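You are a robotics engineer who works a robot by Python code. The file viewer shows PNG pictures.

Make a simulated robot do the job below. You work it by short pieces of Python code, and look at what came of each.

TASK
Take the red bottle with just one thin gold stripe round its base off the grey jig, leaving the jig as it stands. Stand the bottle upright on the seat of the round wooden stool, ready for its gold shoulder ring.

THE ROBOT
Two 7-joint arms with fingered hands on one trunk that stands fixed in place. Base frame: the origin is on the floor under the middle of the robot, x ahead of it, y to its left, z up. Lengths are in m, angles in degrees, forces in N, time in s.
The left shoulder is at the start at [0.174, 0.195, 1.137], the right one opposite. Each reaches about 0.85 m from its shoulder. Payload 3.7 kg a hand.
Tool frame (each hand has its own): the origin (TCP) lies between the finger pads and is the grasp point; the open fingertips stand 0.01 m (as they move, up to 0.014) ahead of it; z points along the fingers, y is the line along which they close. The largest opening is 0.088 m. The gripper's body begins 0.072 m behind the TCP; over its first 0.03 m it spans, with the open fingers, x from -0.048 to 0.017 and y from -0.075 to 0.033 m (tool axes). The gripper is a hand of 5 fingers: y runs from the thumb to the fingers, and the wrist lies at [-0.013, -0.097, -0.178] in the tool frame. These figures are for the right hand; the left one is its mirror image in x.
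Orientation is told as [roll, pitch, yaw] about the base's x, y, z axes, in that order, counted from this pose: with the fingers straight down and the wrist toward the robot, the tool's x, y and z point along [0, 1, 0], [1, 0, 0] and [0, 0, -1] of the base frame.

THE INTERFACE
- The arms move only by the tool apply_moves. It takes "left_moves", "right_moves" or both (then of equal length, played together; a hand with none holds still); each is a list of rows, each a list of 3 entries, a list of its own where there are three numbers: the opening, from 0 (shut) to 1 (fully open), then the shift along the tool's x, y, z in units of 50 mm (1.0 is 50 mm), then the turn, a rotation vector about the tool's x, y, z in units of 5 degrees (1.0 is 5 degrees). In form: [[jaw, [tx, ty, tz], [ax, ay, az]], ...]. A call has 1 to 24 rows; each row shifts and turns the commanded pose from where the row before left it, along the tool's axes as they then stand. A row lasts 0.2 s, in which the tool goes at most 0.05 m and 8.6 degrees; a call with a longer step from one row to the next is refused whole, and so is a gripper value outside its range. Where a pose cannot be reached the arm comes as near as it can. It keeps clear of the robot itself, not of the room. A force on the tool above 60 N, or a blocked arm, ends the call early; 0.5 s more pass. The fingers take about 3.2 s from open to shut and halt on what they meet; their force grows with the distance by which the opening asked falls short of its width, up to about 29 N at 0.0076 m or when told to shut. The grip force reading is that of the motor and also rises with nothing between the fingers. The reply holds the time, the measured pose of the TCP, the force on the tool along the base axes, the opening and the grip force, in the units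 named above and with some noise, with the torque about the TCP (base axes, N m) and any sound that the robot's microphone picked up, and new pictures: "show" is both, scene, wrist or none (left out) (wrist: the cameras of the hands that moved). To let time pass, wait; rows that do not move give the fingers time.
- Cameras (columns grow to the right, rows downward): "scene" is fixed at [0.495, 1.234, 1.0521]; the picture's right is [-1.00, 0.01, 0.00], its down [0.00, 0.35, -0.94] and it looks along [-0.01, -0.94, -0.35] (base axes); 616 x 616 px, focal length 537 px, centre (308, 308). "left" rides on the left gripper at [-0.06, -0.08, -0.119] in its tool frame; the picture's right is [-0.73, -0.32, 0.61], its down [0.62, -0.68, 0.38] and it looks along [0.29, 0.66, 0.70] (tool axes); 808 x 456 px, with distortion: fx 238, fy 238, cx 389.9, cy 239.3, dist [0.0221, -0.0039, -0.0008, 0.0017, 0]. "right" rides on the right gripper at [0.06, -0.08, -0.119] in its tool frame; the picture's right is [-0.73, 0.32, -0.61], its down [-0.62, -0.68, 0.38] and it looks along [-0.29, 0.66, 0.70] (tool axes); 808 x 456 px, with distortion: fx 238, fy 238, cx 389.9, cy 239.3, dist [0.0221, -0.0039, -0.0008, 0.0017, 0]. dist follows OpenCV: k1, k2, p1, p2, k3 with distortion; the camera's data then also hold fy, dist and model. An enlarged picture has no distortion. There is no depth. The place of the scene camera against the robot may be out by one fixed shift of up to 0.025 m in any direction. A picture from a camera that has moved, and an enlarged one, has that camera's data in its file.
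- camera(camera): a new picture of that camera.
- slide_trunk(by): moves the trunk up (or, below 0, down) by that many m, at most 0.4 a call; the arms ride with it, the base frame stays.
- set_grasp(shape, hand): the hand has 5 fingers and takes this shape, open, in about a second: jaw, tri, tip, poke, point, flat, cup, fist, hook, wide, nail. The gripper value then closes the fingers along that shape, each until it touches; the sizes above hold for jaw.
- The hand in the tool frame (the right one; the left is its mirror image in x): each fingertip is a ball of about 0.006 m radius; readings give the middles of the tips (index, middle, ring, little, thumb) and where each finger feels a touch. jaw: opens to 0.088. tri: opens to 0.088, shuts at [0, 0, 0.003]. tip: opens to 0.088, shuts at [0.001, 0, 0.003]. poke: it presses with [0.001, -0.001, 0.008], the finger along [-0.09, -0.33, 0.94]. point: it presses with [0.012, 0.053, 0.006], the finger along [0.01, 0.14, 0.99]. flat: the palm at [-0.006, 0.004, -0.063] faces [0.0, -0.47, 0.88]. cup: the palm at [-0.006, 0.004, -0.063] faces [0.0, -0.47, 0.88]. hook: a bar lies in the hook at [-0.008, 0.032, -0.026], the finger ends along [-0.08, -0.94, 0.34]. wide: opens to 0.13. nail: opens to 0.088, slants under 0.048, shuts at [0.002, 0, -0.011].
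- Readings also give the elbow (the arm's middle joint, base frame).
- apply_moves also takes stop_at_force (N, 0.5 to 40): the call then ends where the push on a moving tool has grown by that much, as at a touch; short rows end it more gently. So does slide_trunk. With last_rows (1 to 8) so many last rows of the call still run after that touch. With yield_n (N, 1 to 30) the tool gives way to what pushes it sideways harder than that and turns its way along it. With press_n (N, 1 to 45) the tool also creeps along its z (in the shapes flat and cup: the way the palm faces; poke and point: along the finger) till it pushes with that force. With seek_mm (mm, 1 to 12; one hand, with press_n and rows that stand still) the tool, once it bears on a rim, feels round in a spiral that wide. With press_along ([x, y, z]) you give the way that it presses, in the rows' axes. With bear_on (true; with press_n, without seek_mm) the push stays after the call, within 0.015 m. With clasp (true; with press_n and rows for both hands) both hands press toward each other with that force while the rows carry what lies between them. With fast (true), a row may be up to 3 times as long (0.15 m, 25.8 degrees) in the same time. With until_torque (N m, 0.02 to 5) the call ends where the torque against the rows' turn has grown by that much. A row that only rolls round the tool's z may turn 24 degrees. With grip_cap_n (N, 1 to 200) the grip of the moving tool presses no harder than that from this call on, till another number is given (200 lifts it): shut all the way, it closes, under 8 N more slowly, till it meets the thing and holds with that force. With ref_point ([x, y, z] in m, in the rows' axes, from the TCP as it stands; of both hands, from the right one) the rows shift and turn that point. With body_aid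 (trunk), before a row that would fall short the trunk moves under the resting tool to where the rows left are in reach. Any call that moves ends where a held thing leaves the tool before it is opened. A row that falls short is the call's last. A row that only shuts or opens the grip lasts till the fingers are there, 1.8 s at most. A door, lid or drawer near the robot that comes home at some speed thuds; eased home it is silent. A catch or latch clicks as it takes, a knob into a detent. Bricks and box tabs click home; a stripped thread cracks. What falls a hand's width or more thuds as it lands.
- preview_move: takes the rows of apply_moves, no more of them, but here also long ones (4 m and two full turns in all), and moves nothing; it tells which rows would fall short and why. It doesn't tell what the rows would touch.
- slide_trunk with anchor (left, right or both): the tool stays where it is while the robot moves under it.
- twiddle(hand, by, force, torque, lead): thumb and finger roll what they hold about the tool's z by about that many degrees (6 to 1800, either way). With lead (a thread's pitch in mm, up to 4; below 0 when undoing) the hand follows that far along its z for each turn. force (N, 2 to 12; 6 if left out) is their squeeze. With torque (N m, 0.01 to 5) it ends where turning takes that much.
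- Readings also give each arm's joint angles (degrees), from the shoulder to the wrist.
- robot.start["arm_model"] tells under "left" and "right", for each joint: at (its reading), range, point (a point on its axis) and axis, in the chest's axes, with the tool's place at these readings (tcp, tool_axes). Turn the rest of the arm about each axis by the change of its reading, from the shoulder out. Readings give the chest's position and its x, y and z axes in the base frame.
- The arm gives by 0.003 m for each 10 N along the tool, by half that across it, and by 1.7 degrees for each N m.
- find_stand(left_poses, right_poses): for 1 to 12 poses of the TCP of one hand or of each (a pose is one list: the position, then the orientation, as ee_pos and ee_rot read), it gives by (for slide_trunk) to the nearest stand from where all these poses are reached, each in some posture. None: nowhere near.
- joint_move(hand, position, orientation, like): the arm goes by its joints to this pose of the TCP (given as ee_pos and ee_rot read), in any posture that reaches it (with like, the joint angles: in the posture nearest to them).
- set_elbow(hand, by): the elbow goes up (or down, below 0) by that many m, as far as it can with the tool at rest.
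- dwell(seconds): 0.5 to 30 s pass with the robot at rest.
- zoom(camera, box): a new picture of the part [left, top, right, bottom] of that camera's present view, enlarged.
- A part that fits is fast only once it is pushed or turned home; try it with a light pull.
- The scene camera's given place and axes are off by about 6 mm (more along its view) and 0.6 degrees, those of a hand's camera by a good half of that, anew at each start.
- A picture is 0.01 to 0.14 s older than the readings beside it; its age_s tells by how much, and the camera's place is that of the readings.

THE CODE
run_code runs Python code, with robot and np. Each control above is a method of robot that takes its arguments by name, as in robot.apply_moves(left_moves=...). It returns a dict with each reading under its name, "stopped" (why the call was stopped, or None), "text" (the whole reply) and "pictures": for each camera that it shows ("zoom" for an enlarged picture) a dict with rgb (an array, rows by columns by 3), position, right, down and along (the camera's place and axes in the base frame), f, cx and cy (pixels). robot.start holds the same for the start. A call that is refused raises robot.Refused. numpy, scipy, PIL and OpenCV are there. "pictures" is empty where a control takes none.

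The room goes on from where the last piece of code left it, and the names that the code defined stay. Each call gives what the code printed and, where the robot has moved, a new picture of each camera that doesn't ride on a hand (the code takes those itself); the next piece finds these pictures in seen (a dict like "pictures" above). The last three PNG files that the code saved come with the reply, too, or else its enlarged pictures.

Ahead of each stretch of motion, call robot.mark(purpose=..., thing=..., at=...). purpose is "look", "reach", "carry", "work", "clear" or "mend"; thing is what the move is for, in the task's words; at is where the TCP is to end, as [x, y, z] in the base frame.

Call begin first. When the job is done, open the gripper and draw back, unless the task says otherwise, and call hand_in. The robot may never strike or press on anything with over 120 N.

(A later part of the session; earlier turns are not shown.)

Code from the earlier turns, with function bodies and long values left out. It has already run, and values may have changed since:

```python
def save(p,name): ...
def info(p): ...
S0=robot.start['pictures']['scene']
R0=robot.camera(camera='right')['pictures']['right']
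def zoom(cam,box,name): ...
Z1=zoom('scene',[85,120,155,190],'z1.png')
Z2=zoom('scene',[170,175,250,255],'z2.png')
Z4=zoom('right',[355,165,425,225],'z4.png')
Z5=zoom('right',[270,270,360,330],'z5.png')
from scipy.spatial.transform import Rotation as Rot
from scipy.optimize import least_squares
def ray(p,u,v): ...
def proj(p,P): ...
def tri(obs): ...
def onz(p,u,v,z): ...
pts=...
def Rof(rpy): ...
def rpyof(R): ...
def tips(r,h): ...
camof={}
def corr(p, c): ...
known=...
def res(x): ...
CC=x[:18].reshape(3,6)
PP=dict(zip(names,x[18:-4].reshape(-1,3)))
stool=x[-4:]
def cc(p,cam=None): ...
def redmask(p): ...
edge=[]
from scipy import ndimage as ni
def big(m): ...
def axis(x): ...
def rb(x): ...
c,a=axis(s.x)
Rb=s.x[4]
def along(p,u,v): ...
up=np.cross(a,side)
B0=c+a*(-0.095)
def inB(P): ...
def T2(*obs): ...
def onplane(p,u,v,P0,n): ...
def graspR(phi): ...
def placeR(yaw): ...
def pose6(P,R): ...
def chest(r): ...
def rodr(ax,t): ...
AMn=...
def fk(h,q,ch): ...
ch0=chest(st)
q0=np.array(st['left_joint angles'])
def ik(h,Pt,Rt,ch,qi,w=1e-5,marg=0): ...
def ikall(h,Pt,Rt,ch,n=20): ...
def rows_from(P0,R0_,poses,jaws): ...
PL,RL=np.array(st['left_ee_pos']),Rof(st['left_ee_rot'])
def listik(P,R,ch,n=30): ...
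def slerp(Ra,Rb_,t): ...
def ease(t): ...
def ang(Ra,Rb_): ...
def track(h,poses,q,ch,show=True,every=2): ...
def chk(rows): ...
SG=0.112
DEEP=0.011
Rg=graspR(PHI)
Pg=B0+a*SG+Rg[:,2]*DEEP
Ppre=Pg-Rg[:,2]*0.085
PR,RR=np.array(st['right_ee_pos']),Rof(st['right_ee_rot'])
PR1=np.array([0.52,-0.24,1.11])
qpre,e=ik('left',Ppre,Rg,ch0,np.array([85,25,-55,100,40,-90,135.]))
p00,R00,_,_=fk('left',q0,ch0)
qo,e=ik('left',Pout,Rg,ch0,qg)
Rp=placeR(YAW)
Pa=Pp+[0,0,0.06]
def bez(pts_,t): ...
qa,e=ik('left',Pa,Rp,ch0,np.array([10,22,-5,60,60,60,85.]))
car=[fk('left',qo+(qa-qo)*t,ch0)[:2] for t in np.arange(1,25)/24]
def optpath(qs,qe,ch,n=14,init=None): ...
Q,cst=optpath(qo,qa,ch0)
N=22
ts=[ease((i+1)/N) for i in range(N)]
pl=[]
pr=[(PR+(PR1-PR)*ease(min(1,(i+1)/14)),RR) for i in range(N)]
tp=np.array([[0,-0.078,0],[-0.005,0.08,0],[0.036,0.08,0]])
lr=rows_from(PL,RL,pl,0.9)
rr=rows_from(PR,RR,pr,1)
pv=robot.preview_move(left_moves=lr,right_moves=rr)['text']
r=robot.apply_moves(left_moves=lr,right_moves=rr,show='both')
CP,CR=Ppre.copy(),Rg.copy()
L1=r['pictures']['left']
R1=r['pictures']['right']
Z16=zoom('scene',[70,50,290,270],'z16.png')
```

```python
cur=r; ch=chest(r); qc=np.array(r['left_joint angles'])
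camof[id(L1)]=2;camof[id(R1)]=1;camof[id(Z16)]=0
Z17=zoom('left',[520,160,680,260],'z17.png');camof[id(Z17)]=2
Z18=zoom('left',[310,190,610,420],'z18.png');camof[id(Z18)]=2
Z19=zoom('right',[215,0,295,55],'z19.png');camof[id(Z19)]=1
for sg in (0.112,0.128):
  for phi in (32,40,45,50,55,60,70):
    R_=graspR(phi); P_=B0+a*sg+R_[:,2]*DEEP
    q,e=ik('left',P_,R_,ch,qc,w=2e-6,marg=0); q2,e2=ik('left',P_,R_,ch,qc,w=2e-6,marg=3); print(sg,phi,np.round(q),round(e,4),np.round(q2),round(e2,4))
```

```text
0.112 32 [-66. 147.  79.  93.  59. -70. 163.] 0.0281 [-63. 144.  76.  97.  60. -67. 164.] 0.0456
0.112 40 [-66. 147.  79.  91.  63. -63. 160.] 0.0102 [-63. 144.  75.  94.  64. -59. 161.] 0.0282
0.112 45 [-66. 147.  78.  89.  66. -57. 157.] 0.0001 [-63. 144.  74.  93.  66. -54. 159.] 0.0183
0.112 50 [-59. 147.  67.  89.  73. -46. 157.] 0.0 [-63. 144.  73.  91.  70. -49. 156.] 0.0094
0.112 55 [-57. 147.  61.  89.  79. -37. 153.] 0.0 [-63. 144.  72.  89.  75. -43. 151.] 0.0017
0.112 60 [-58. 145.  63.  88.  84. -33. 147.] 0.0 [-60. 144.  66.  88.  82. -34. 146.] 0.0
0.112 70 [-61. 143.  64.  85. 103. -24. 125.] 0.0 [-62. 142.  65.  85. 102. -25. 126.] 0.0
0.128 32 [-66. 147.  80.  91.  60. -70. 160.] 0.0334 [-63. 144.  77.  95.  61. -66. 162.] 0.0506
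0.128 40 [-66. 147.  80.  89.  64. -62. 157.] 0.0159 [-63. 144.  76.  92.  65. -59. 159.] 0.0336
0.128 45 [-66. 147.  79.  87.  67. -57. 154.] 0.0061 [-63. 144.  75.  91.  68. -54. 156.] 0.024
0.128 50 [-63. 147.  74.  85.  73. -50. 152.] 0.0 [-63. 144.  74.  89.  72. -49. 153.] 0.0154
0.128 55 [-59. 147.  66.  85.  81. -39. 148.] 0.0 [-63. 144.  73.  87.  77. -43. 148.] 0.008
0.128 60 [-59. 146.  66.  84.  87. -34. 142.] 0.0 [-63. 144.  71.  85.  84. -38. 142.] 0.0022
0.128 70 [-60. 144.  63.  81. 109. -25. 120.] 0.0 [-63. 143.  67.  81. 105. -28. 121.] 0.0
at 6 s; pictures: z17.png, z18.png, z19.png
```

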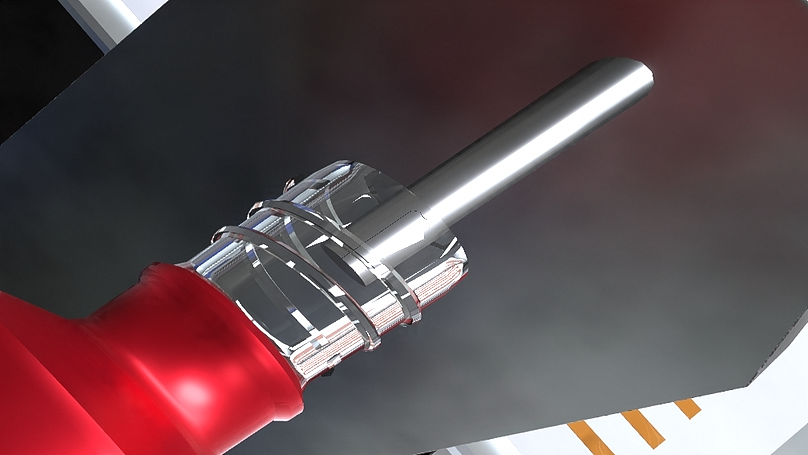

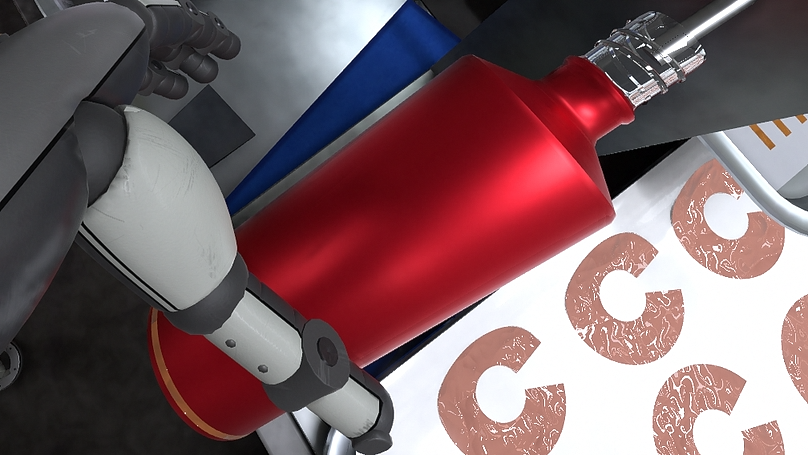

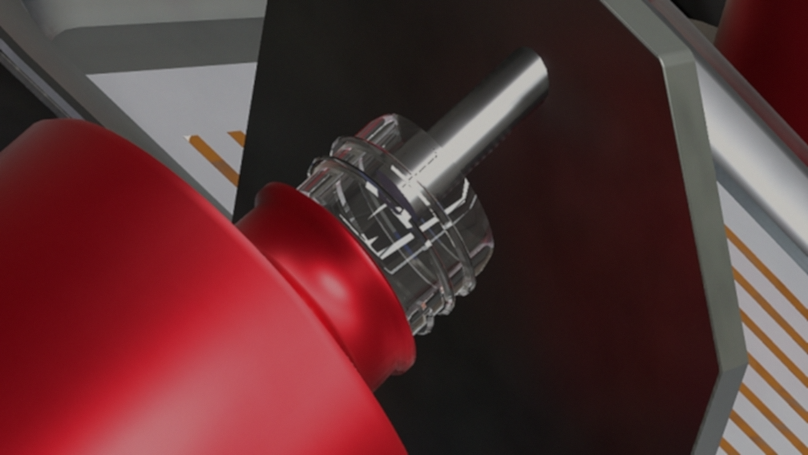

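```python
def edges_rows(p,us=(),side_='min'):
    m=big(redmask(p)); return [(p,u,(np.where(m[:,u])[0].min()-.5) if side_=='min' else (np.where(m[:,u])[0].max()+.5)) for u in us]
e2=edges_rows(Z18,(260,300,340,380,420),'min')+edges_rows(Z18,(400,440,480,520,560,590),'max')
for p,u,v in e2:
    o,d=ray(cc(p),u,v); n=np.cross(a,d); n/=np.linalg.norm(n); print(u,v,round((abs((c-o)@n)-Rb)*1000,1))
for n,uv in dict(root_l=(604,59),root_r=(653,88),end_l=(330,238),end_r=(372,283)).items(): print(n,inB(onplane(Z17,*uv,B0+up*0.005,up)))
for n,uv in dict(m_l=(347,159),m_r=(468,271)).items(): print(n,inB(onplane(Z17,*uv,B0,up)))
print(info(L1)['position'],info(Z17)['position'])
PHI2=62; SG=0.124
def gpose(phi,back,sg,B=None):
    R_=graspR(phi); return (B0 if B is None else B)+a*sg+R_[:,2]*(DEEP-back),R_
n=10
app=[gpose(32+(PHI2-32)*ease(min(1,(i+1)/7)),0.085*(1-ease((i+1)/n)),0.112+(SG-0.112)*ease((i+1)/n)) for i in range(n)]
Pg,Rg=app[-1]
ext=[(Pg+up*0.009,Rg),(Pg+up*0.009-a*0.02,Rg),(Pg+up*0.05-a*0.04,Rg)]
track('left',app+ext,qc,ch,every=1)
lr=rows_from(CP,CR,app+ext,0.9);print(chk(lr)); print(robot.preview_move(left_moves=lr)['text'])
```

```text
260 212.5 2.1
300 182.5 1.8
340 151.5 1.9
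380 121.5 1.6
420 91.5 1.3
400 341.5 -1.8
440 318.5 -1.6
480 295.5 -1.4
520 272.5 -1.2
560 248.5 -1.2
590 231.5 -1.0
root_l [0.2684 0.0037 0.005 ]
root_r [ 0.2698 -0.0032  0.005 ]
end_l [0.2282 0.0048 0.005 ]
end_r [ 0.228 -0.004  0.005]
m_l [ 0.2389  0.0123 -0.    ]
m_r [ 0.2397 -0.0113 -0.    ]
[0.7139 0.1083 1.1113] [0.7139 0.1083 1.1113]
0 [-45. 146.  60. 100.  74. -63. 166.] 0.0 tcp [0.734 0.114 0.954] elb [0.45 0.36 1.22] wr [0.63 0.12 1.12]
1 [-47. 144.  61. 100.  74. -58. 164.] 0.0 tcp [0.739 0.115 0.947] elb [0.45 0.37 1.21] wr [0.63 0.14 1.12]
2 [-49. 142.  62.  98.  75. -52. 159.] 0.0 tcp [0.745 0.113 0.938] elb [0.44 0.38 1.2 ] wr [0.64 0.16 1.1 ]
3 [-53. 140.  63.  95.  77. -45. 154.] 0.0 tcp [0.753 0.109 0.928] elb [0.44 0.39 1.18] wr [0.65 0.18 1.09]
4 [-56. 139.  65.  92.  82. -39. 147.] 0.0 tcp [0.76  0.102 0.92 ] elb [0.44 0.39 1.17] wr [0.66 0.19 1.07]
5 [-59. 140.  67.  89.  86. -36. 141.] 0.0 tcp [0.766 0.093 0.913] elb [0.45 0.39 1.15] wr [0.67 0.19 1.06]
6 [-61. 141.  68.  87.  88. -34. 139.] 0.0 tcp [0.771 0.083 0.909] elb [0.45 0.38 1.15] wr [0.67 0.19 1.05]
7 [-61. 143.  68.  86.  88. -34. 139.] 0.0 tcp [0.775 0.075 0.906] elb [0.46 0.37 1.15] wr [0.68 0.18 1.05]
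8 [-61. 144.  68.  85.  88. -34. 139.] 0.0 tcp [0.778 0.069 0.903] elb [0.46 0.37 1.14] wr [0.68 0.17 1.05]
9 [-62. 144.  68.  85.  88. -34. 140.] 0.0 tcp [0.779 0.067 0.902] elb [0.46 0.37 1.14] wr [0.68 0.17 1.04]
10 [-60. 143.  68.  86.  87. -35. 141.] 0.0 tcp [0.774 0.067 0.91 ] elb [0.46 0.37 1.15] wr [0.68 0.17 1.05]
11 [-61. 142.  67.  91.  82. -34. 146.] 0.0 tcp [0.757 0.066 0.901] elb [0.45 0.38 1.15] wr [0.66 0.17 1.04]
12 [-57. 138.  67. 101.  76. -37. 155.] 0.0 tcp [0.72  0.063 0.927] elb [0.44 0.4  1.16] wr [0.62 0.17 1.07]
(np.float64(45.61797891182819), np.float64(6.384839650145773))
every row is in reach
left fingertips at the last pose, as now bent (base frame): [[0.746, 0.103, 0.883], [0.734, 0.101, 0.876], [0.722, 0.103, 0.87], [0.703, 0.116, 0.873], [0.692, 0.038, 0.98]]
at 6 s; pictures: scene
```

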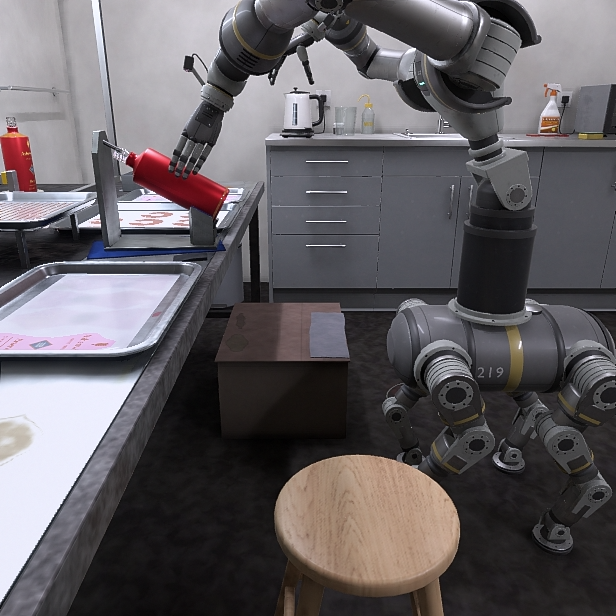

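```python
print(Ppre, Ppre+np.array(cur['left_fingertips'])@CR.T, tips(cur,'left'))
print(robot.preview_move(left_moves=[[0.9,[0,0,0],[0,0,0]]])['text'])
Z20=zoom('left',[440,100,740,270],'z20.png');camof[id(Z20)]=2
Z21=zoom('right',[70,0,330,200],'z21.png');camof[id(Z21)]=1
Z22=zoom('scene',[150,120,220,190],'z22.png');camof[id(Z22)]=0
for n_ in ('peg','top-y','top+y','sh+y','mat2'): print(n_,proj(cc(Z20),PP[n_]))
for n_ in ('peg','top-y','top+y','mat1','pl1','pl2'): print(n_,proj(cc(Z21),PP[n_]))
print(proj(cc(Z22),tips(cur,'left')))
```

```text
[0.7324 0.1133 0.9564] [[0.746  0.1721 0.9338]
 [0.7336 0.1707 0.9265]
 [0.7213 0.1728 0.9221]
 [0.7006 0.178  0.9308]
 [0.716  0.0609 0.9924]] [[0.746  0.1749 0.9348]
 [0.7336 0.1735 0.9274]
 [0.7213 0.1756 0.923 ]
 [0.7006 0.1808 0.9317]
 [0.7159 0.0636 0.9931]]
every row is in reach
left fingertips at the last pose, as now bent (base frame): [[0.746, 0.173, 0.934], [0.734, 0.172, 0.927], [0.72, 0.174, 0.922], [0.699, 0.178, 0.931], [0.716, 0.062, 0.992]]
peg [[577.9656 203.7859]]
top-y [[777.5398 228.9488]]
top+y [[607.6606  76.093 ]]
sh+y [[376.2411 113.656 ]]
mat2 [[ 78.0267 239.3572]]
peg [[562.8687  20.2733]]
top-y [[598.0235  16.1399]]
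top+y [[542.18   -41.5855]]
mat1 [[206.4616 326.0932]]
pl1 [[234.8313 305.0141]]
pl2 [[375.2647 396.258 ]]
[[185.4306 441.8552]
 [246.5079 475.5836]
 [302.1649 497.6295]
 [389.1171 459.7224]
 [399.9239 138.4789]]
at 6 s; pictures: scene, z20.png, z21.png, z22.png
```

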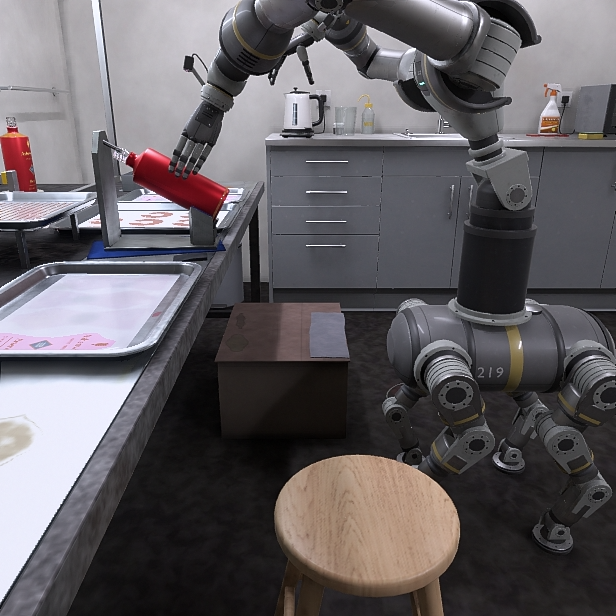

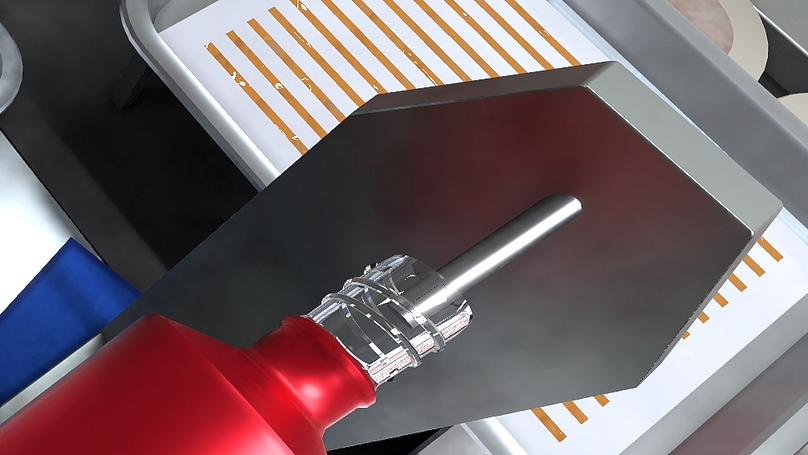

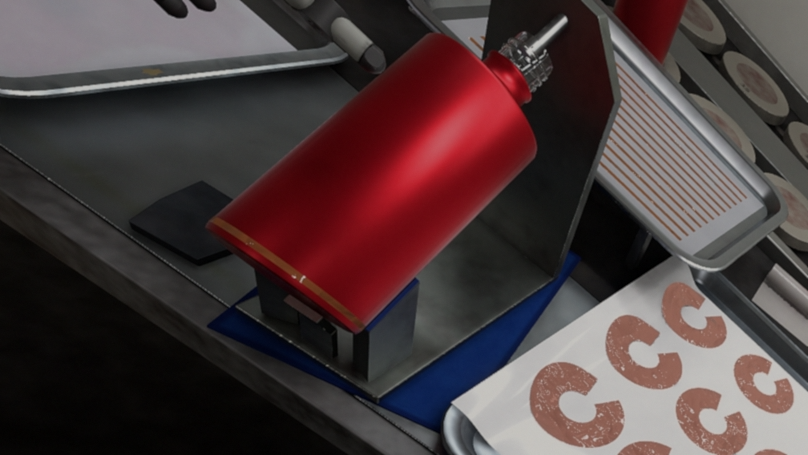

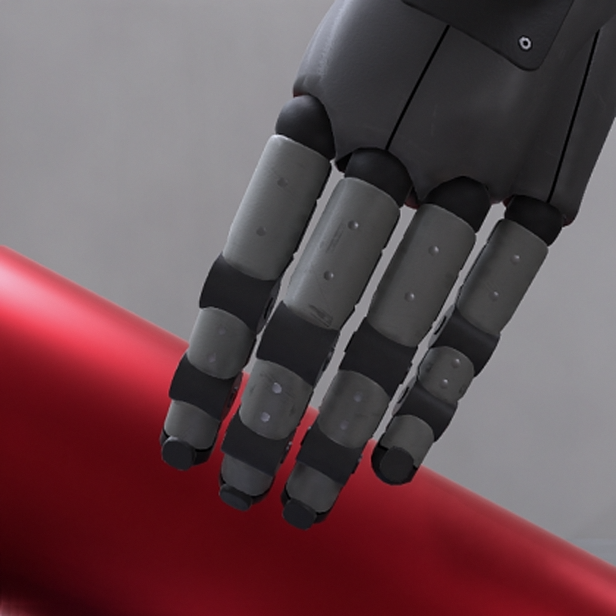

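```python
pts['peg']+=[(Z20,569,203),(Z19,535,70)]
pts['top-y']+=[(Z20,754,234),(Z19,663,66)]
pts['top+y']+=[(Z20,585,85)]
pts['sh+y']+=[(Z20,350,115)]
pts['mat2']+=[(Z20,71,237)]
pts['mat1']+=[(Z21,207,325)]
pts['pl2']+=[(Z21,377,397)]
pts['sh-y']=[(Z20,637,386),(Z19,722,372),(Z4,547,262)]
names=list(pts)
TL1=tips(cur,'left')
known+=[(Z22,185,444,TL1[0]),(Z22,245,480,TL1[1]),(Z22,306,500,TL1[2]),(Z22,396,460,TL1[3]),(Z21,373,60,TL1[4])]
x0=np.concatenate([CC.ravel()]+[tri(pts[n])[0] for n in names]+[stool])
sol=least_squares(res,x0); x=sol.x; CC=x[:18].reshape(3,6)
print(sol.cost); print(CC[:,:3],np.degrees(CC[:,3:]))
PP=dict(zip(names,x[18:-4].reshape(-1,3)))
for n in names: print(n,PP[n])
stool=x[-4:];print('stool',stool)
edge=edge+e2+edges_rows(Z21,(240,280,320,360,400),'min')+edges_rows(Z21,(400,440,480,510),'max')
s=least_squares(rb,[0.075,0.89,0.05,0.5,0.04],loss='soft_l1'); c,a=axis(s.x); Rb=s.x[4]
print(s.x,np.degrees(s.x[2:4]),np.round(rb(s.x),1))
for n,o in dict(base=(Z2,461,113),sh=(Z1,566,244),mouth_t=(Z1,291,231),baseR=(Z5,208,150),baseR2=(Z5,522,337),mouthL=(Z17,347,159),mouthL2=(Z17,468,271)).items(): print(n,along(*o))
print('jig yaw',np.degrees(np.arctan2(*(PP['in1']-PP['pl1'])[[1,0]])))
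```

```text
21.781776608646013
[[ 0.005   0.0065 -0.0018]
 [ 0.003  -0.0011 -0.0015]
 [-0.0028 -0.0024 -0.0019]] [[-0.0775 -0.0949 -0.3568]
 [ 0.2871 -0.1804  0.1671]
 [-0.4482  0.0593  0.1577]]
peg [0.901  0.0855 0.9816]
mat1 [0.6547 0.1205 0.762 ]
pl1 [0.6754 0.1206 0.7707]
pl2 [0.6816 0.0234 0.771 ]
mat2 [0.9238 0.1929 0.7623]
in1 [0.8981 0.1342 0.7713]
top-y [0.9017 0.0634 1.0021]
top+y [0.8993 0.1071 1.0026]
sh+y [0.8977 0.134  0.9625]
box1 [ 0.7675 -0.2894  0.3018]
sh-y [0.9036 0.0359 0.9629]
stool [0.3892 0.5479 0.4484 0.1447]
[0.0765 0.8939 0.0626 0.4969 0.0387] [ 3.5879 28.4679] [-0.2  0.1 -0.1 -0.2 -0.1  0.2  0.1  0.  -0.1 -0.2 -0.1 -0.2  0.1 -0.
 -0.7 -0.3  1.   0.   0.2  0.3 -0.   0.1 -0.6 -0.5 -0.2 -0.3 -0.4 -0.5
 -0.6  0.8  0.8 -0.4 -0.6 -0.5  0.1 -0.1  0.1 -0.1 -0.2  0.2  0.3  0.4
  0.5  0.4  0.5 -0.2 -0.2 -0.3  0.2  0.2  0.5  0.4  0.2  0.5]
base (np.float64(-0.09469434230742153), np.float64(0.03928638797308622))
sh (np.float64(0.08920076405741628), np.float64(0.03814384311147964))
mouth_t (np.float64(0.1453588667844668), np.float64(0.010974096342631981))
baseR (np.float64(-0.09550215838922037), np.float64(0.03868780239961627))
baseR2 (np.float64(-0.09418663102288541), np.float64(0.04010204050145575))
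mouthL (np.float64(0.1454342227113479), np.float64(0.010987002397186727))
mouthL2 (np.float64(0.14490016944737966), np.float64(0.012249601049271286))
jig yaw 3.4960739850889873
at 6 s; pictures: none, as the robot has not moved
```

```python
side=np.cross([0,0,1],a);side/=np.linalg.norm(side); up=np.cross(a,side)
B0=c+a*(-0.096); BF=np.stack([a,side,up],1); LB=0.2415
n=10
app=[gpose(32+(PHI2-32)*ease(min(1,(i+1)/7)),0.085*(1-ease((i+1)/n)),0.112+(SG-0.112)*ease((i+1)/n)) for i in range(n)]
Pg,Rg=app[-1]
def go(poses,jaws,**kw):
    global CP,CR,cur
    rows=rows_from(CP,CR,poses,jaws)
    cur=robot.apply_moves(left_moves=rows,**kw)
    if cur['stopped']: CP,CR=np.array(cur['left_ee_pos']),Rof(cur['left_ee_rot'])
    else: CP,CR=poses[-1][0].copy(),poses[-1][1].copy()
    print('\n'.join(l for l in cur['text'].split('\n') if not l.startswith('right')))
    print('stopped',cur['stopped'],'cmd',CP,rpyof(CR))
    return cur
pv=robot.preview_move(left_moves=rows_from(CP,CR,app,0.9))['text']; assert pv.startswith('every row'),pv
robot.mark(purpose='reach',thing='red bottle with one thin gold stripe, on the grey jig',at=[float(v) for v in Pg])
r=go(app,list(np.linspace(0.9,0.84,n)),show='wrist')
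L2=r['pictures']['left'];save(L2,'l2.png');camof[id(L2)]=2
Z23=zoom('scene',[80,90,260,270],'z23.png');camof[id(Z23)]=0
Z24=zoom('right',[70,0,330,200],'z24.png');camof[id(Z24)]=1
```

```text
time_s: 8.2
left_ee_pos: [0.7783, 0.0691, 0.9017]
left_ee_rot: [-48.7, 50.7, 52.0]
left_wrist_force: [0.1, 0.1, 0.0]
left_wrist_torque: [-0.01, -0.03, 0.01]
left_gripper_width: 0.1083
left_grip_force: 0.2
left_shape: wide
left_fingertips: [[-0.0051, 0.0599, -0.0041], [0.0087, 0.0595, -0.0027], [0.0227, 0.0611, -0.0061], [0.0363, 0.0583, -0.0244], [0.0002, -0.0607, -0.003]]
left_joint angles: [-61.1, 143.9, 68.1, 85.1, 87.6, -34.2, 139.5]
left_elbow: [0.4597, 0.3697, 1.1427]
left joints allow a turn about the tool's z of: [40.0, -20.0]
trunk travel left (down, up): [-0.16, 0.256]
chest position: [0.1554, -0.0009, 1.1441]
chest axes: [[0.9065, 0.0, -0.4222], [0.0, 1.0, 0.0], [0.4222, 0.0, 0.9065]]
stopped None cmd [0.7776 0.0685 0.9027] [-49.1135  50.9126  51.7123]
at 8 s; pictures: scene, l2.png, z23.png, z24.png
```

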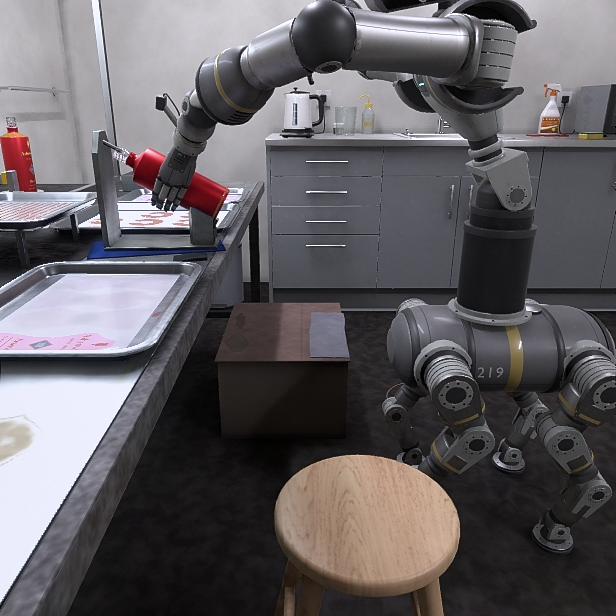

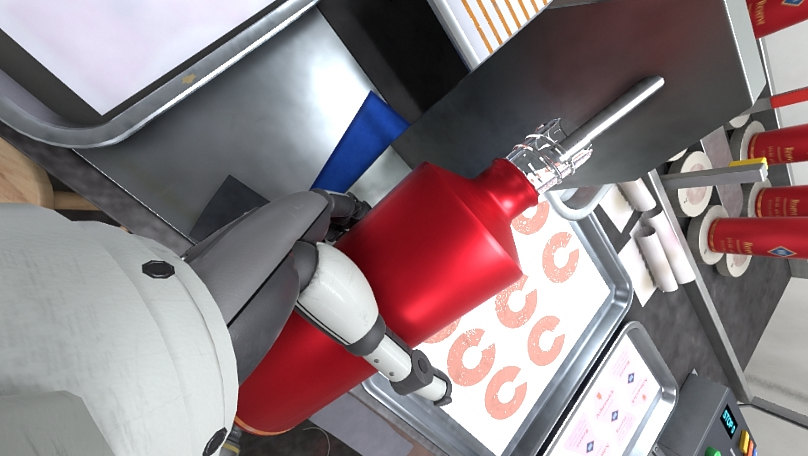

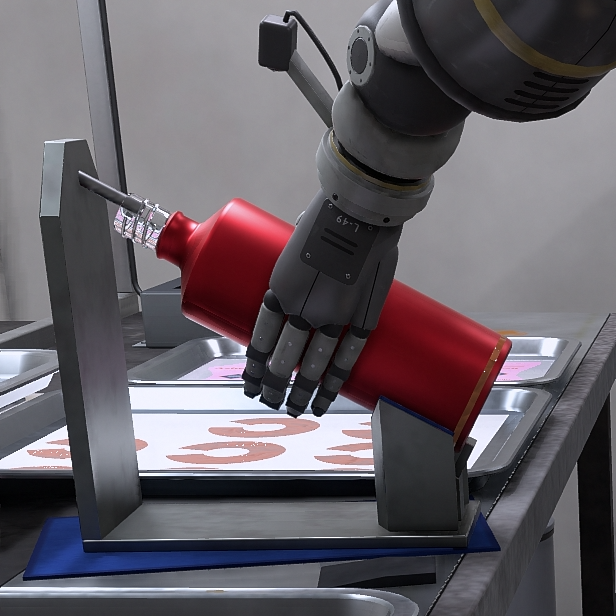

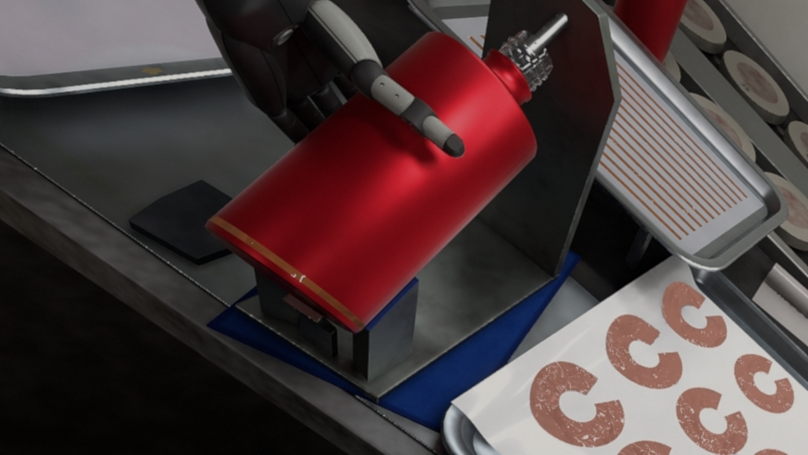

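```python
r=go([(CP,CR)],0.0,grip_cap_n=25,show='wrist')
L3=r['pictures']['left'];save(L3,'l3.png');camof[id(L3)]=2
Z25=zoom('scene',[80,90,260,270],'z25.png');camof[id(Z25)]=0
Z26=zoom('right',[70,0,330,200],'z26.png');camof[id(Z26)]=1
```

```text
time_s: 10.3
left_ee_pos: [0.7769, 0.0702, 0.9033]
left_ee_rot: [-49.1, 50.6, 51.7]
left_wrist_force: [0.3, 2.9, 0.1]
left_mean force: [0.25, 1.2, -0.27]
left_wrist_torque: [0.02, -0.13, -0.06]
left_gripper_width: 0.0753
left_grip_force: 25.4
left_shape: wide
left_fingertips: [[-0.0048, 0.046, 0.0025], [0.0091, 0.0421, 0.0029], [0.0232, 0.0424, 0.0005], [0.0363, 0.0442, -0.0145], [0.0001, -0.0464, 0.002]]
left_touch: [[-0.0064, 0.0371, -0.0167], [0.0084, 0.0386, 0.0025], [0.0235, 0.0374, -0.0003], [0.0374, 0.0332, -0.0271], [-0.0016, -0.0395, -0.0152]]
left_joint angles: [-61.1, 143.7, 68.1, 85.3, 87.4, -34.1, 139.5]
left_elbow: [0.4582, 0.3687, 1.1455]
left joints allow a turn about the tool's z of: [40.0, -20.0]
trunk travel left (down, up): [-0.16, 0.256]
chest position: [0.1553, -0.0007, 1.1441]
chest axes: [[0.9066, -0.0001, -0.4221], [0.0, 1.0, -0.0002], [0.4221, 0.0002, 0.9066]]
stopped None cmd [0.7776 0.0685 0.9027] [-49.1135  50.9126  51.7123]
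at 10 s; pictures: scene, l3.png, z25.png, z26.png
```

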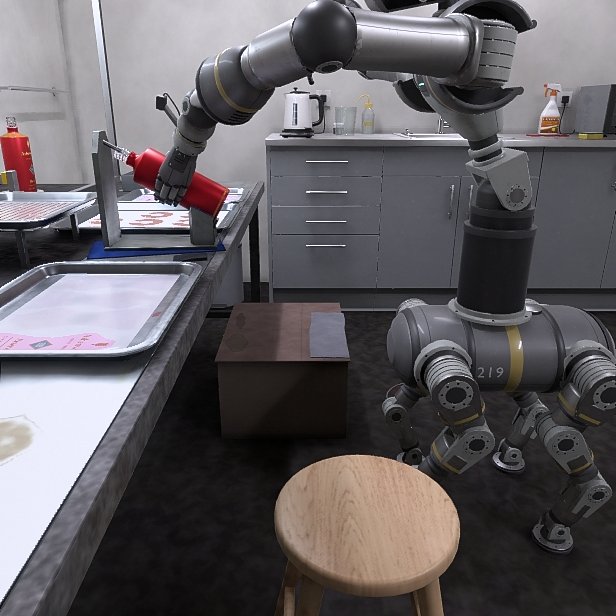

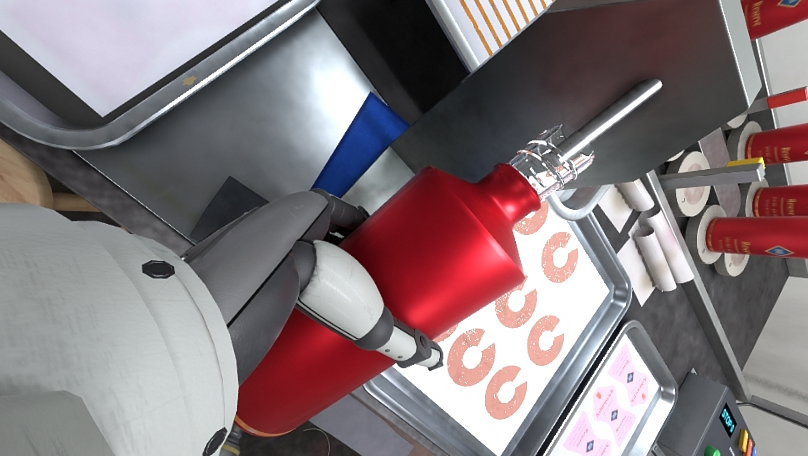

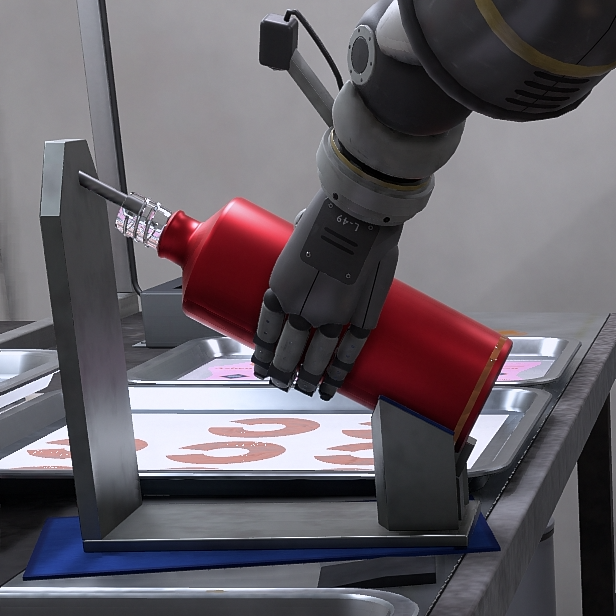

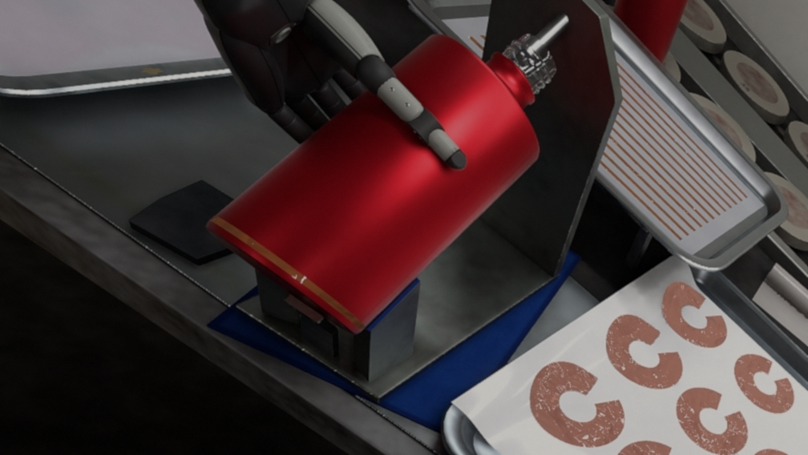

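```python
Mouth=B0+a*LB
def lifted(f,draw=0,extra=0):
    dR=Rot.from_rotvec(side*np.radians(2.8*f)).as_matrix()
    return Mouth+dR@(Pg-Mouth)+(up*0.003+side*0.0012)*f-a*draw+up*extra, dR@Rg
robot.mark(purpose='carry',thing='red bottle: lift its base over the lip and draw it off the peg of the jig',at=[float(v) for v in lifted(1,0.02)[0]])
r=go([lifted(f) for f in (0.2,0.5,0.8,1.0)],0.0,stop_at_force=14,show='wrist')
L4=r['pictures']['left'];save(L4,'l4.png');camof[id(L4)]=2
Z27=zoom('scene',[85,115,240,270],'z27.png');camof[id(Z27)]=0
Z28=zoom('right',[70,0,330,200],'z28.png');camof[id(Z28)]=1
```

```text
time_s: 11.4
left_ee_pos: [0.773, 0.0685, 0.9084]
left_ee_rot: [-46.3, 52.1, 53.9]
left_wrist_force: [3.3, 1.3, -5.3]
left_wrist_torque: [0.01, -0.36, -0.07]
left_gripper_width: 0.0761
left_grip_force: 25.2
left_shape: wide
left_fingertips: [[-0.0047, 0.0464, 0.0036], [0.0089, 0.0416, 0.004], [0.0232, 0.0433, 0.0012], [0.0367, 0.0455, -0.0138], [0.0005, -0.0451, 0.0025]]
left_touch: [[-0.0073, 0.037, -0.0184], [0.0083, 0.0386, 0.0027], [0.0233, 0.0393, 0.0002], [0.0371, 0.0342, -0.0261], [0.0002, -0.0391, -0.0142]]
left_joint angles: [-60.4, 143.8, 68.7, 85.1, 91.0, -36.6, 137.5]
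left_elbow: [0.4601, 0.3669, 1.1457]
left joints allow a turn about the tool's z of: [40.0, -20.0]
trunk travel left (down, up): [-0.16, 0.256]
chest position: [0.1589, -0.0003, 1.1448]
chest axes: [[0.9061, 0.0, -0.423], [0.0, 1.0, -0.0001], [0.423, 0.0001, 0.9061]]
stopped None cmd [0.7733 0.0695 0.9103] [-45.6698  52.7326  54.4201]
at 11 s; pictures: scene, l4.png, z27.png, z28.png
```

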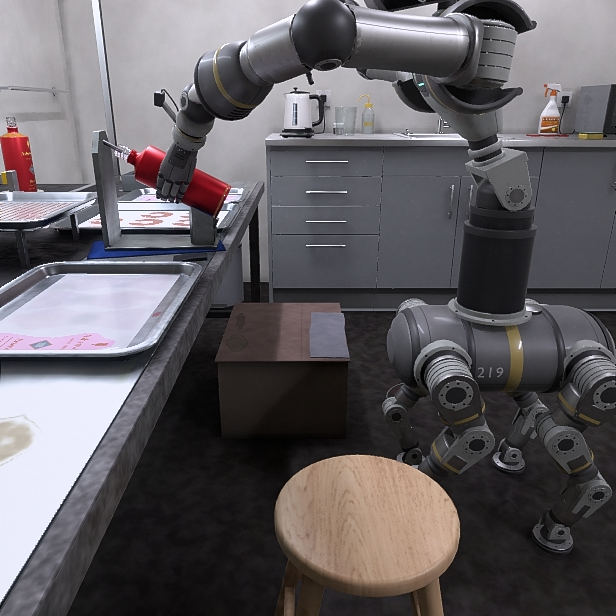

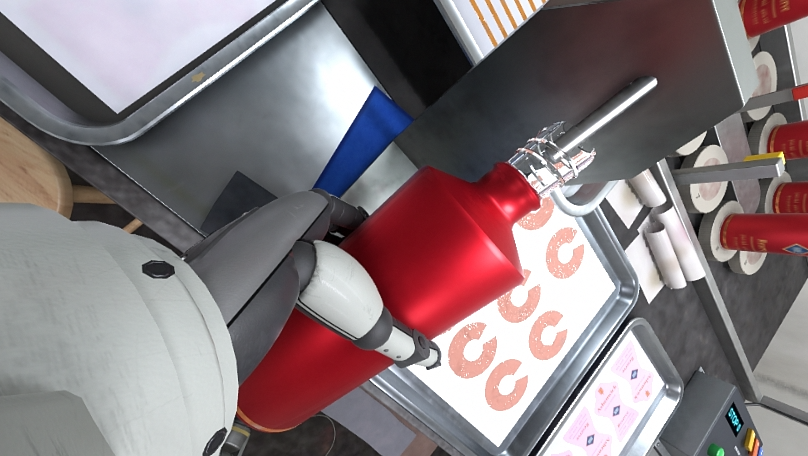

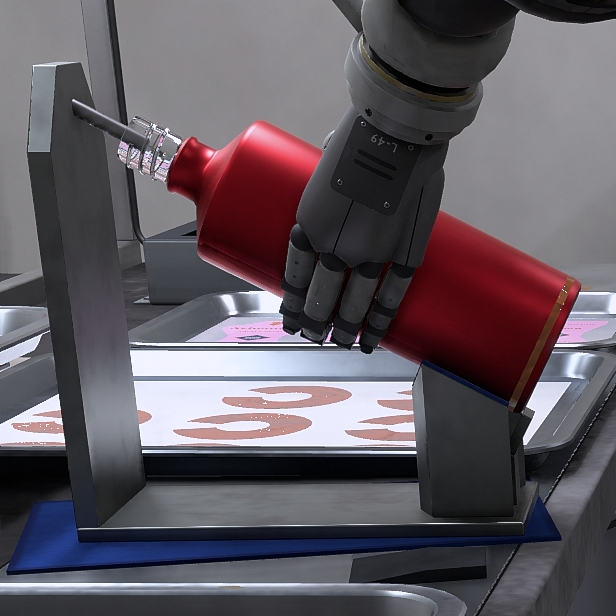

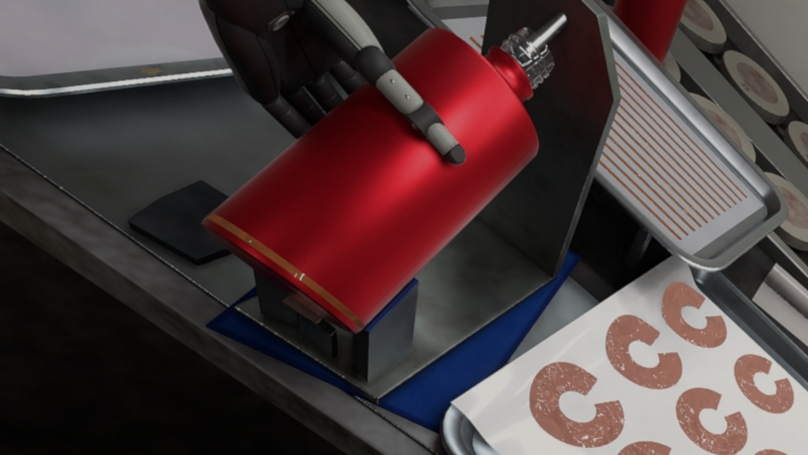

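```python
Z29=zoom('scene',[198,205,233,240],'z29.png');camof[id(Z29)]=0
Z30=zoom('scene',[100,135,140,175],'z30.png');camof[id(Z30)]=0
Z31=zoom('right',[215,0,295,55],'z31.png');camof[id(Z31)]=1
def auto_edges(p,Bc,ac,ss,win=14):
    # look across the predicted outline for the red edge
    m=redmask(p); q=cc(p); out=[]
    for s_ in ss:
        C=Bc+ac*s_; v=C-q['position']; v-=ac*(v@ac); D=np.linalg.norm(v); v/=D; w=np.cross(ac,v)
        for sg in (1,-1):
            nrm=sg*w*np.sqrt(1-(Rb/D)**2)-v*Rb/D
            e0=proj(q,C+nrm*Rb)[0]; t=proj(q,C+nrm*Rb+ac*0.005)[0]-e0; t/=np.linalg.norm(t); d=np.array([-t[1],t[0]])
            if d@(proj(q,C+nrm*(Rb+0.002))[0]-e0)<0: d=-d
            k=np.arange(-win,win,0.25); uv=e0+k[:,None]*d
            if uv.min()<0 or uv[:,0].max()>m.shape[1]-1 or uv[:,1].max()>m.shape[0]-1: continue
            val=ni.map_coordinates(m.astype(float),[uv[:,1],uv[:,0]],order=1)>0.5
            if val[:6].all() and not val[-6:].any() and np.abs(np.diff(val.astype(int))).sum()==1:
                out.append((p,*uv[val.sum()]))
    return out
def fit_bottle(pics,Bc,ac,win=20):
    for it in range(2):
        E=sum([auto_edges(p,Bc,ac,np.arange(0.015,0.18,0.006),win if it==0 else 7) for p in pics],[])
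        u1=np.cross(ac,[0.1,1,0]);u1/=np.linalg.norm(u1);u2=np.cross(ac,u1)
        rays=[ray(cc(p),u,v) for p,u,v in E]
        def mk(x):
            a_=ac+x[2]*u1+x[3]*u2; return Bc+x[0]*u1+x[1]*u2,a_/np.linalg.norm(a_)
        def f(x):
            b_,a_=mk(x); return np.array([abs((b_-o)@np.cross(a_,d))/np.linalg.norm(np.cross(a_,d))-Rb for o,d in rays])*1000
        s=least_squares(f,np.zeros(4),loss='cauchy',f_scale=0.6); Bc,ac=mk(s.x)
    print('edges',[sum(e[0] is p for e in E) for p in pics],'med',np.median(np.abs(s.fun)))
    return Bc,ac
for pics in ([Z23,Z24,L2],[Z25,Z26,L3],[Z27,Z28,L4]):
    b_,a_=fit_bottle(pics,B0,a); print('base',inB(b_),'mouth',inB(b_+a_*LB))
```

```text
edges [27, 53, 34] med 0.2709887851473879
base [-0.     -0.0007  0.    ] mouth [ 0.2415  0.0007 -0.0003]
edges [27, 52, 32] med 0.17217106441130836
base [ 0.     -0.001   0.0004] mouth [ 0.2415 -0.0029  0.0006]
edges [26, 53, 32] med 0.3861550597807073
base [-0.     -0.0044  0.0085] mouth [ 0.2414 -0.0003  0.0017]
at 11 s; pictures: z29.png, z30.png, z31.png
```

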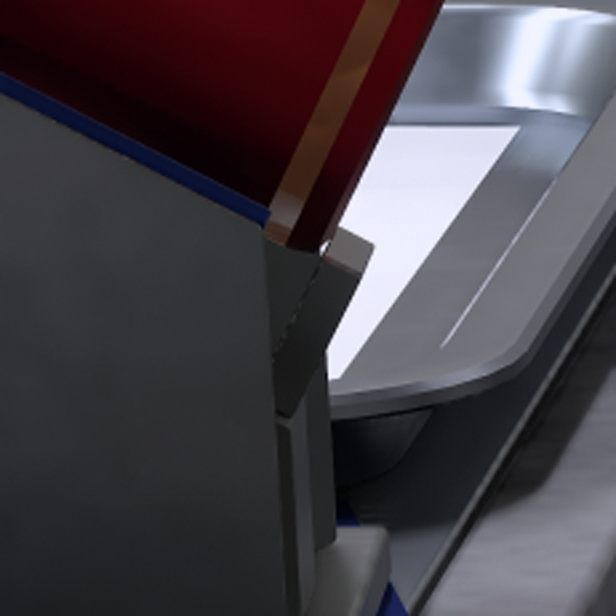

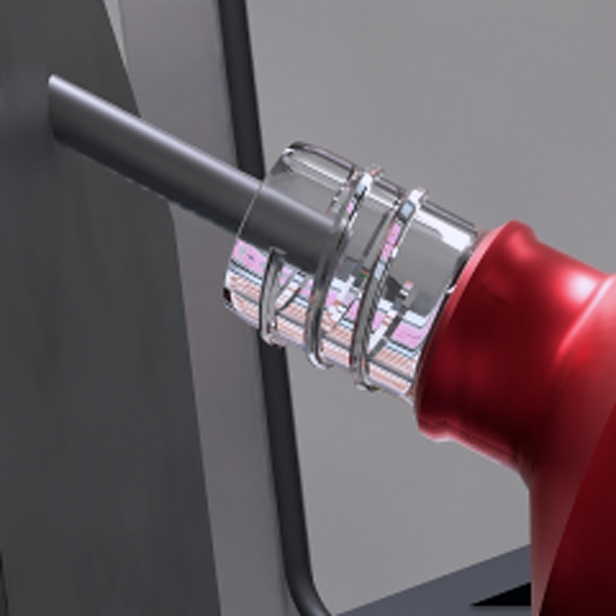

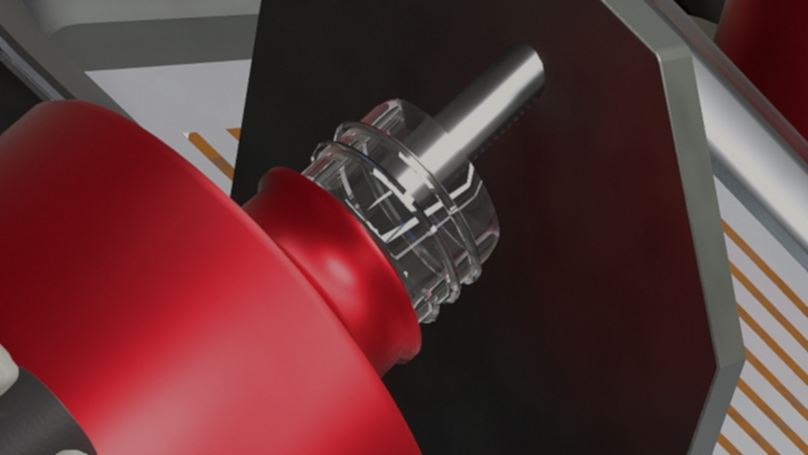

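```python
P1,R1_=CP.copy(),CR.copy()
def l2(f,draw):
    dR=Rot.from_rotvec(side*np.radians(1.4*f)-up*np.radians(0.5*f)).as_matrix()
    return Mouth+dR@(P1-Mouth)-a*draw, dR@R1_
seq=[l2(0.5,-0.0005),l2(1,-0.0005),l2(1,0.003),l2(1,0.008),l2(1,0.013),l2(1,0.018)]
print(robot.preview_move(left_moves=rows_from(CP,CR,seq,0))['text'])
r=go(seq,0.0,stop_at_force=7,show='wrist')
L5=r['pictures']['left'];save(L5,'l5.png');camof[id(L5)]=2
Z32=zoom('scene',[85,115,240,270],'z32.png');camof[id(Z32)]=0
Z33=zoom('right',[70,0,330,200],'z33.png');camof[id(Z33)]=1
b_,a_=fit_bottle([Z32,Z33,L5],b_,a_); print('base',inB(b_),'mouth',inB(b_+a_*LB))
```

```text
every row is in reach
left fingertips at the last pose, as now bent (base frame): [[0.776, 0.091, 0.867], [0.762, 0.087, 0.865], [0.749, 0.09, 0.86], [0.734, 0.103, 0.859], [0.74, 0.046, 0.939]]
time_s: 13.1
left_ee_pos: [0.7553, 0.0702, 0.9033]
left_ee_rot: [-43.9, 53.3, 55.6]
left_wrist_force: [-0.1, -0.3, -5.9]
left_wrist_torque: [-0.06, -0.18, -0.04]
left_gripper_width: 0.0754
left_grip_force: 25.0
left_shape: wide
left_fingertips: [[-0.0036, 0.0469, 0.0031], [0.0095, 0.0432, 0.0037], [0.0233, 0.0442, 0.0012], [0.0356, 0.0481, -0.016], [0.0012, -0.0436, 0.0019]]
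left_touch: [[-0.0061, 0.0387, -0.0185], [0.0088, 0.0401, 0.0035], [0.0233, 0.0401, 0.0], -, [0.0007, -0.038, -0.015]]
left_joint angles: [-59.7, 142.0, 67.7, 88.8, 90.7, -37.0, 139.6]
left_elbow: [0.4532, 0.3776, 1.149]
left joints allow a turn about the tool's z of: [50.0, -30.0]
trunk travel left (down, up): [-0.16, 0.256]
chest position: [0.1585, -0.0003, 1.1449]
chest axes: [[0.9063, 0.0, -0.4226], [0.0, 1.0, -0.0001], [0.4226, 0.0001, 0.9063]]
stopped None cmd [0.7561 0.0694 0.9043] [-43.6002  53.419   55.6351]
edges [31, 50, 32] med 0.1889687763209011
base [ 0.0001 -0.0009  0.015 ] mouth [0.2414 0.0016 0.0045]
at 13 s; pictures: scene, l5.png, z32.png, z33.png
```

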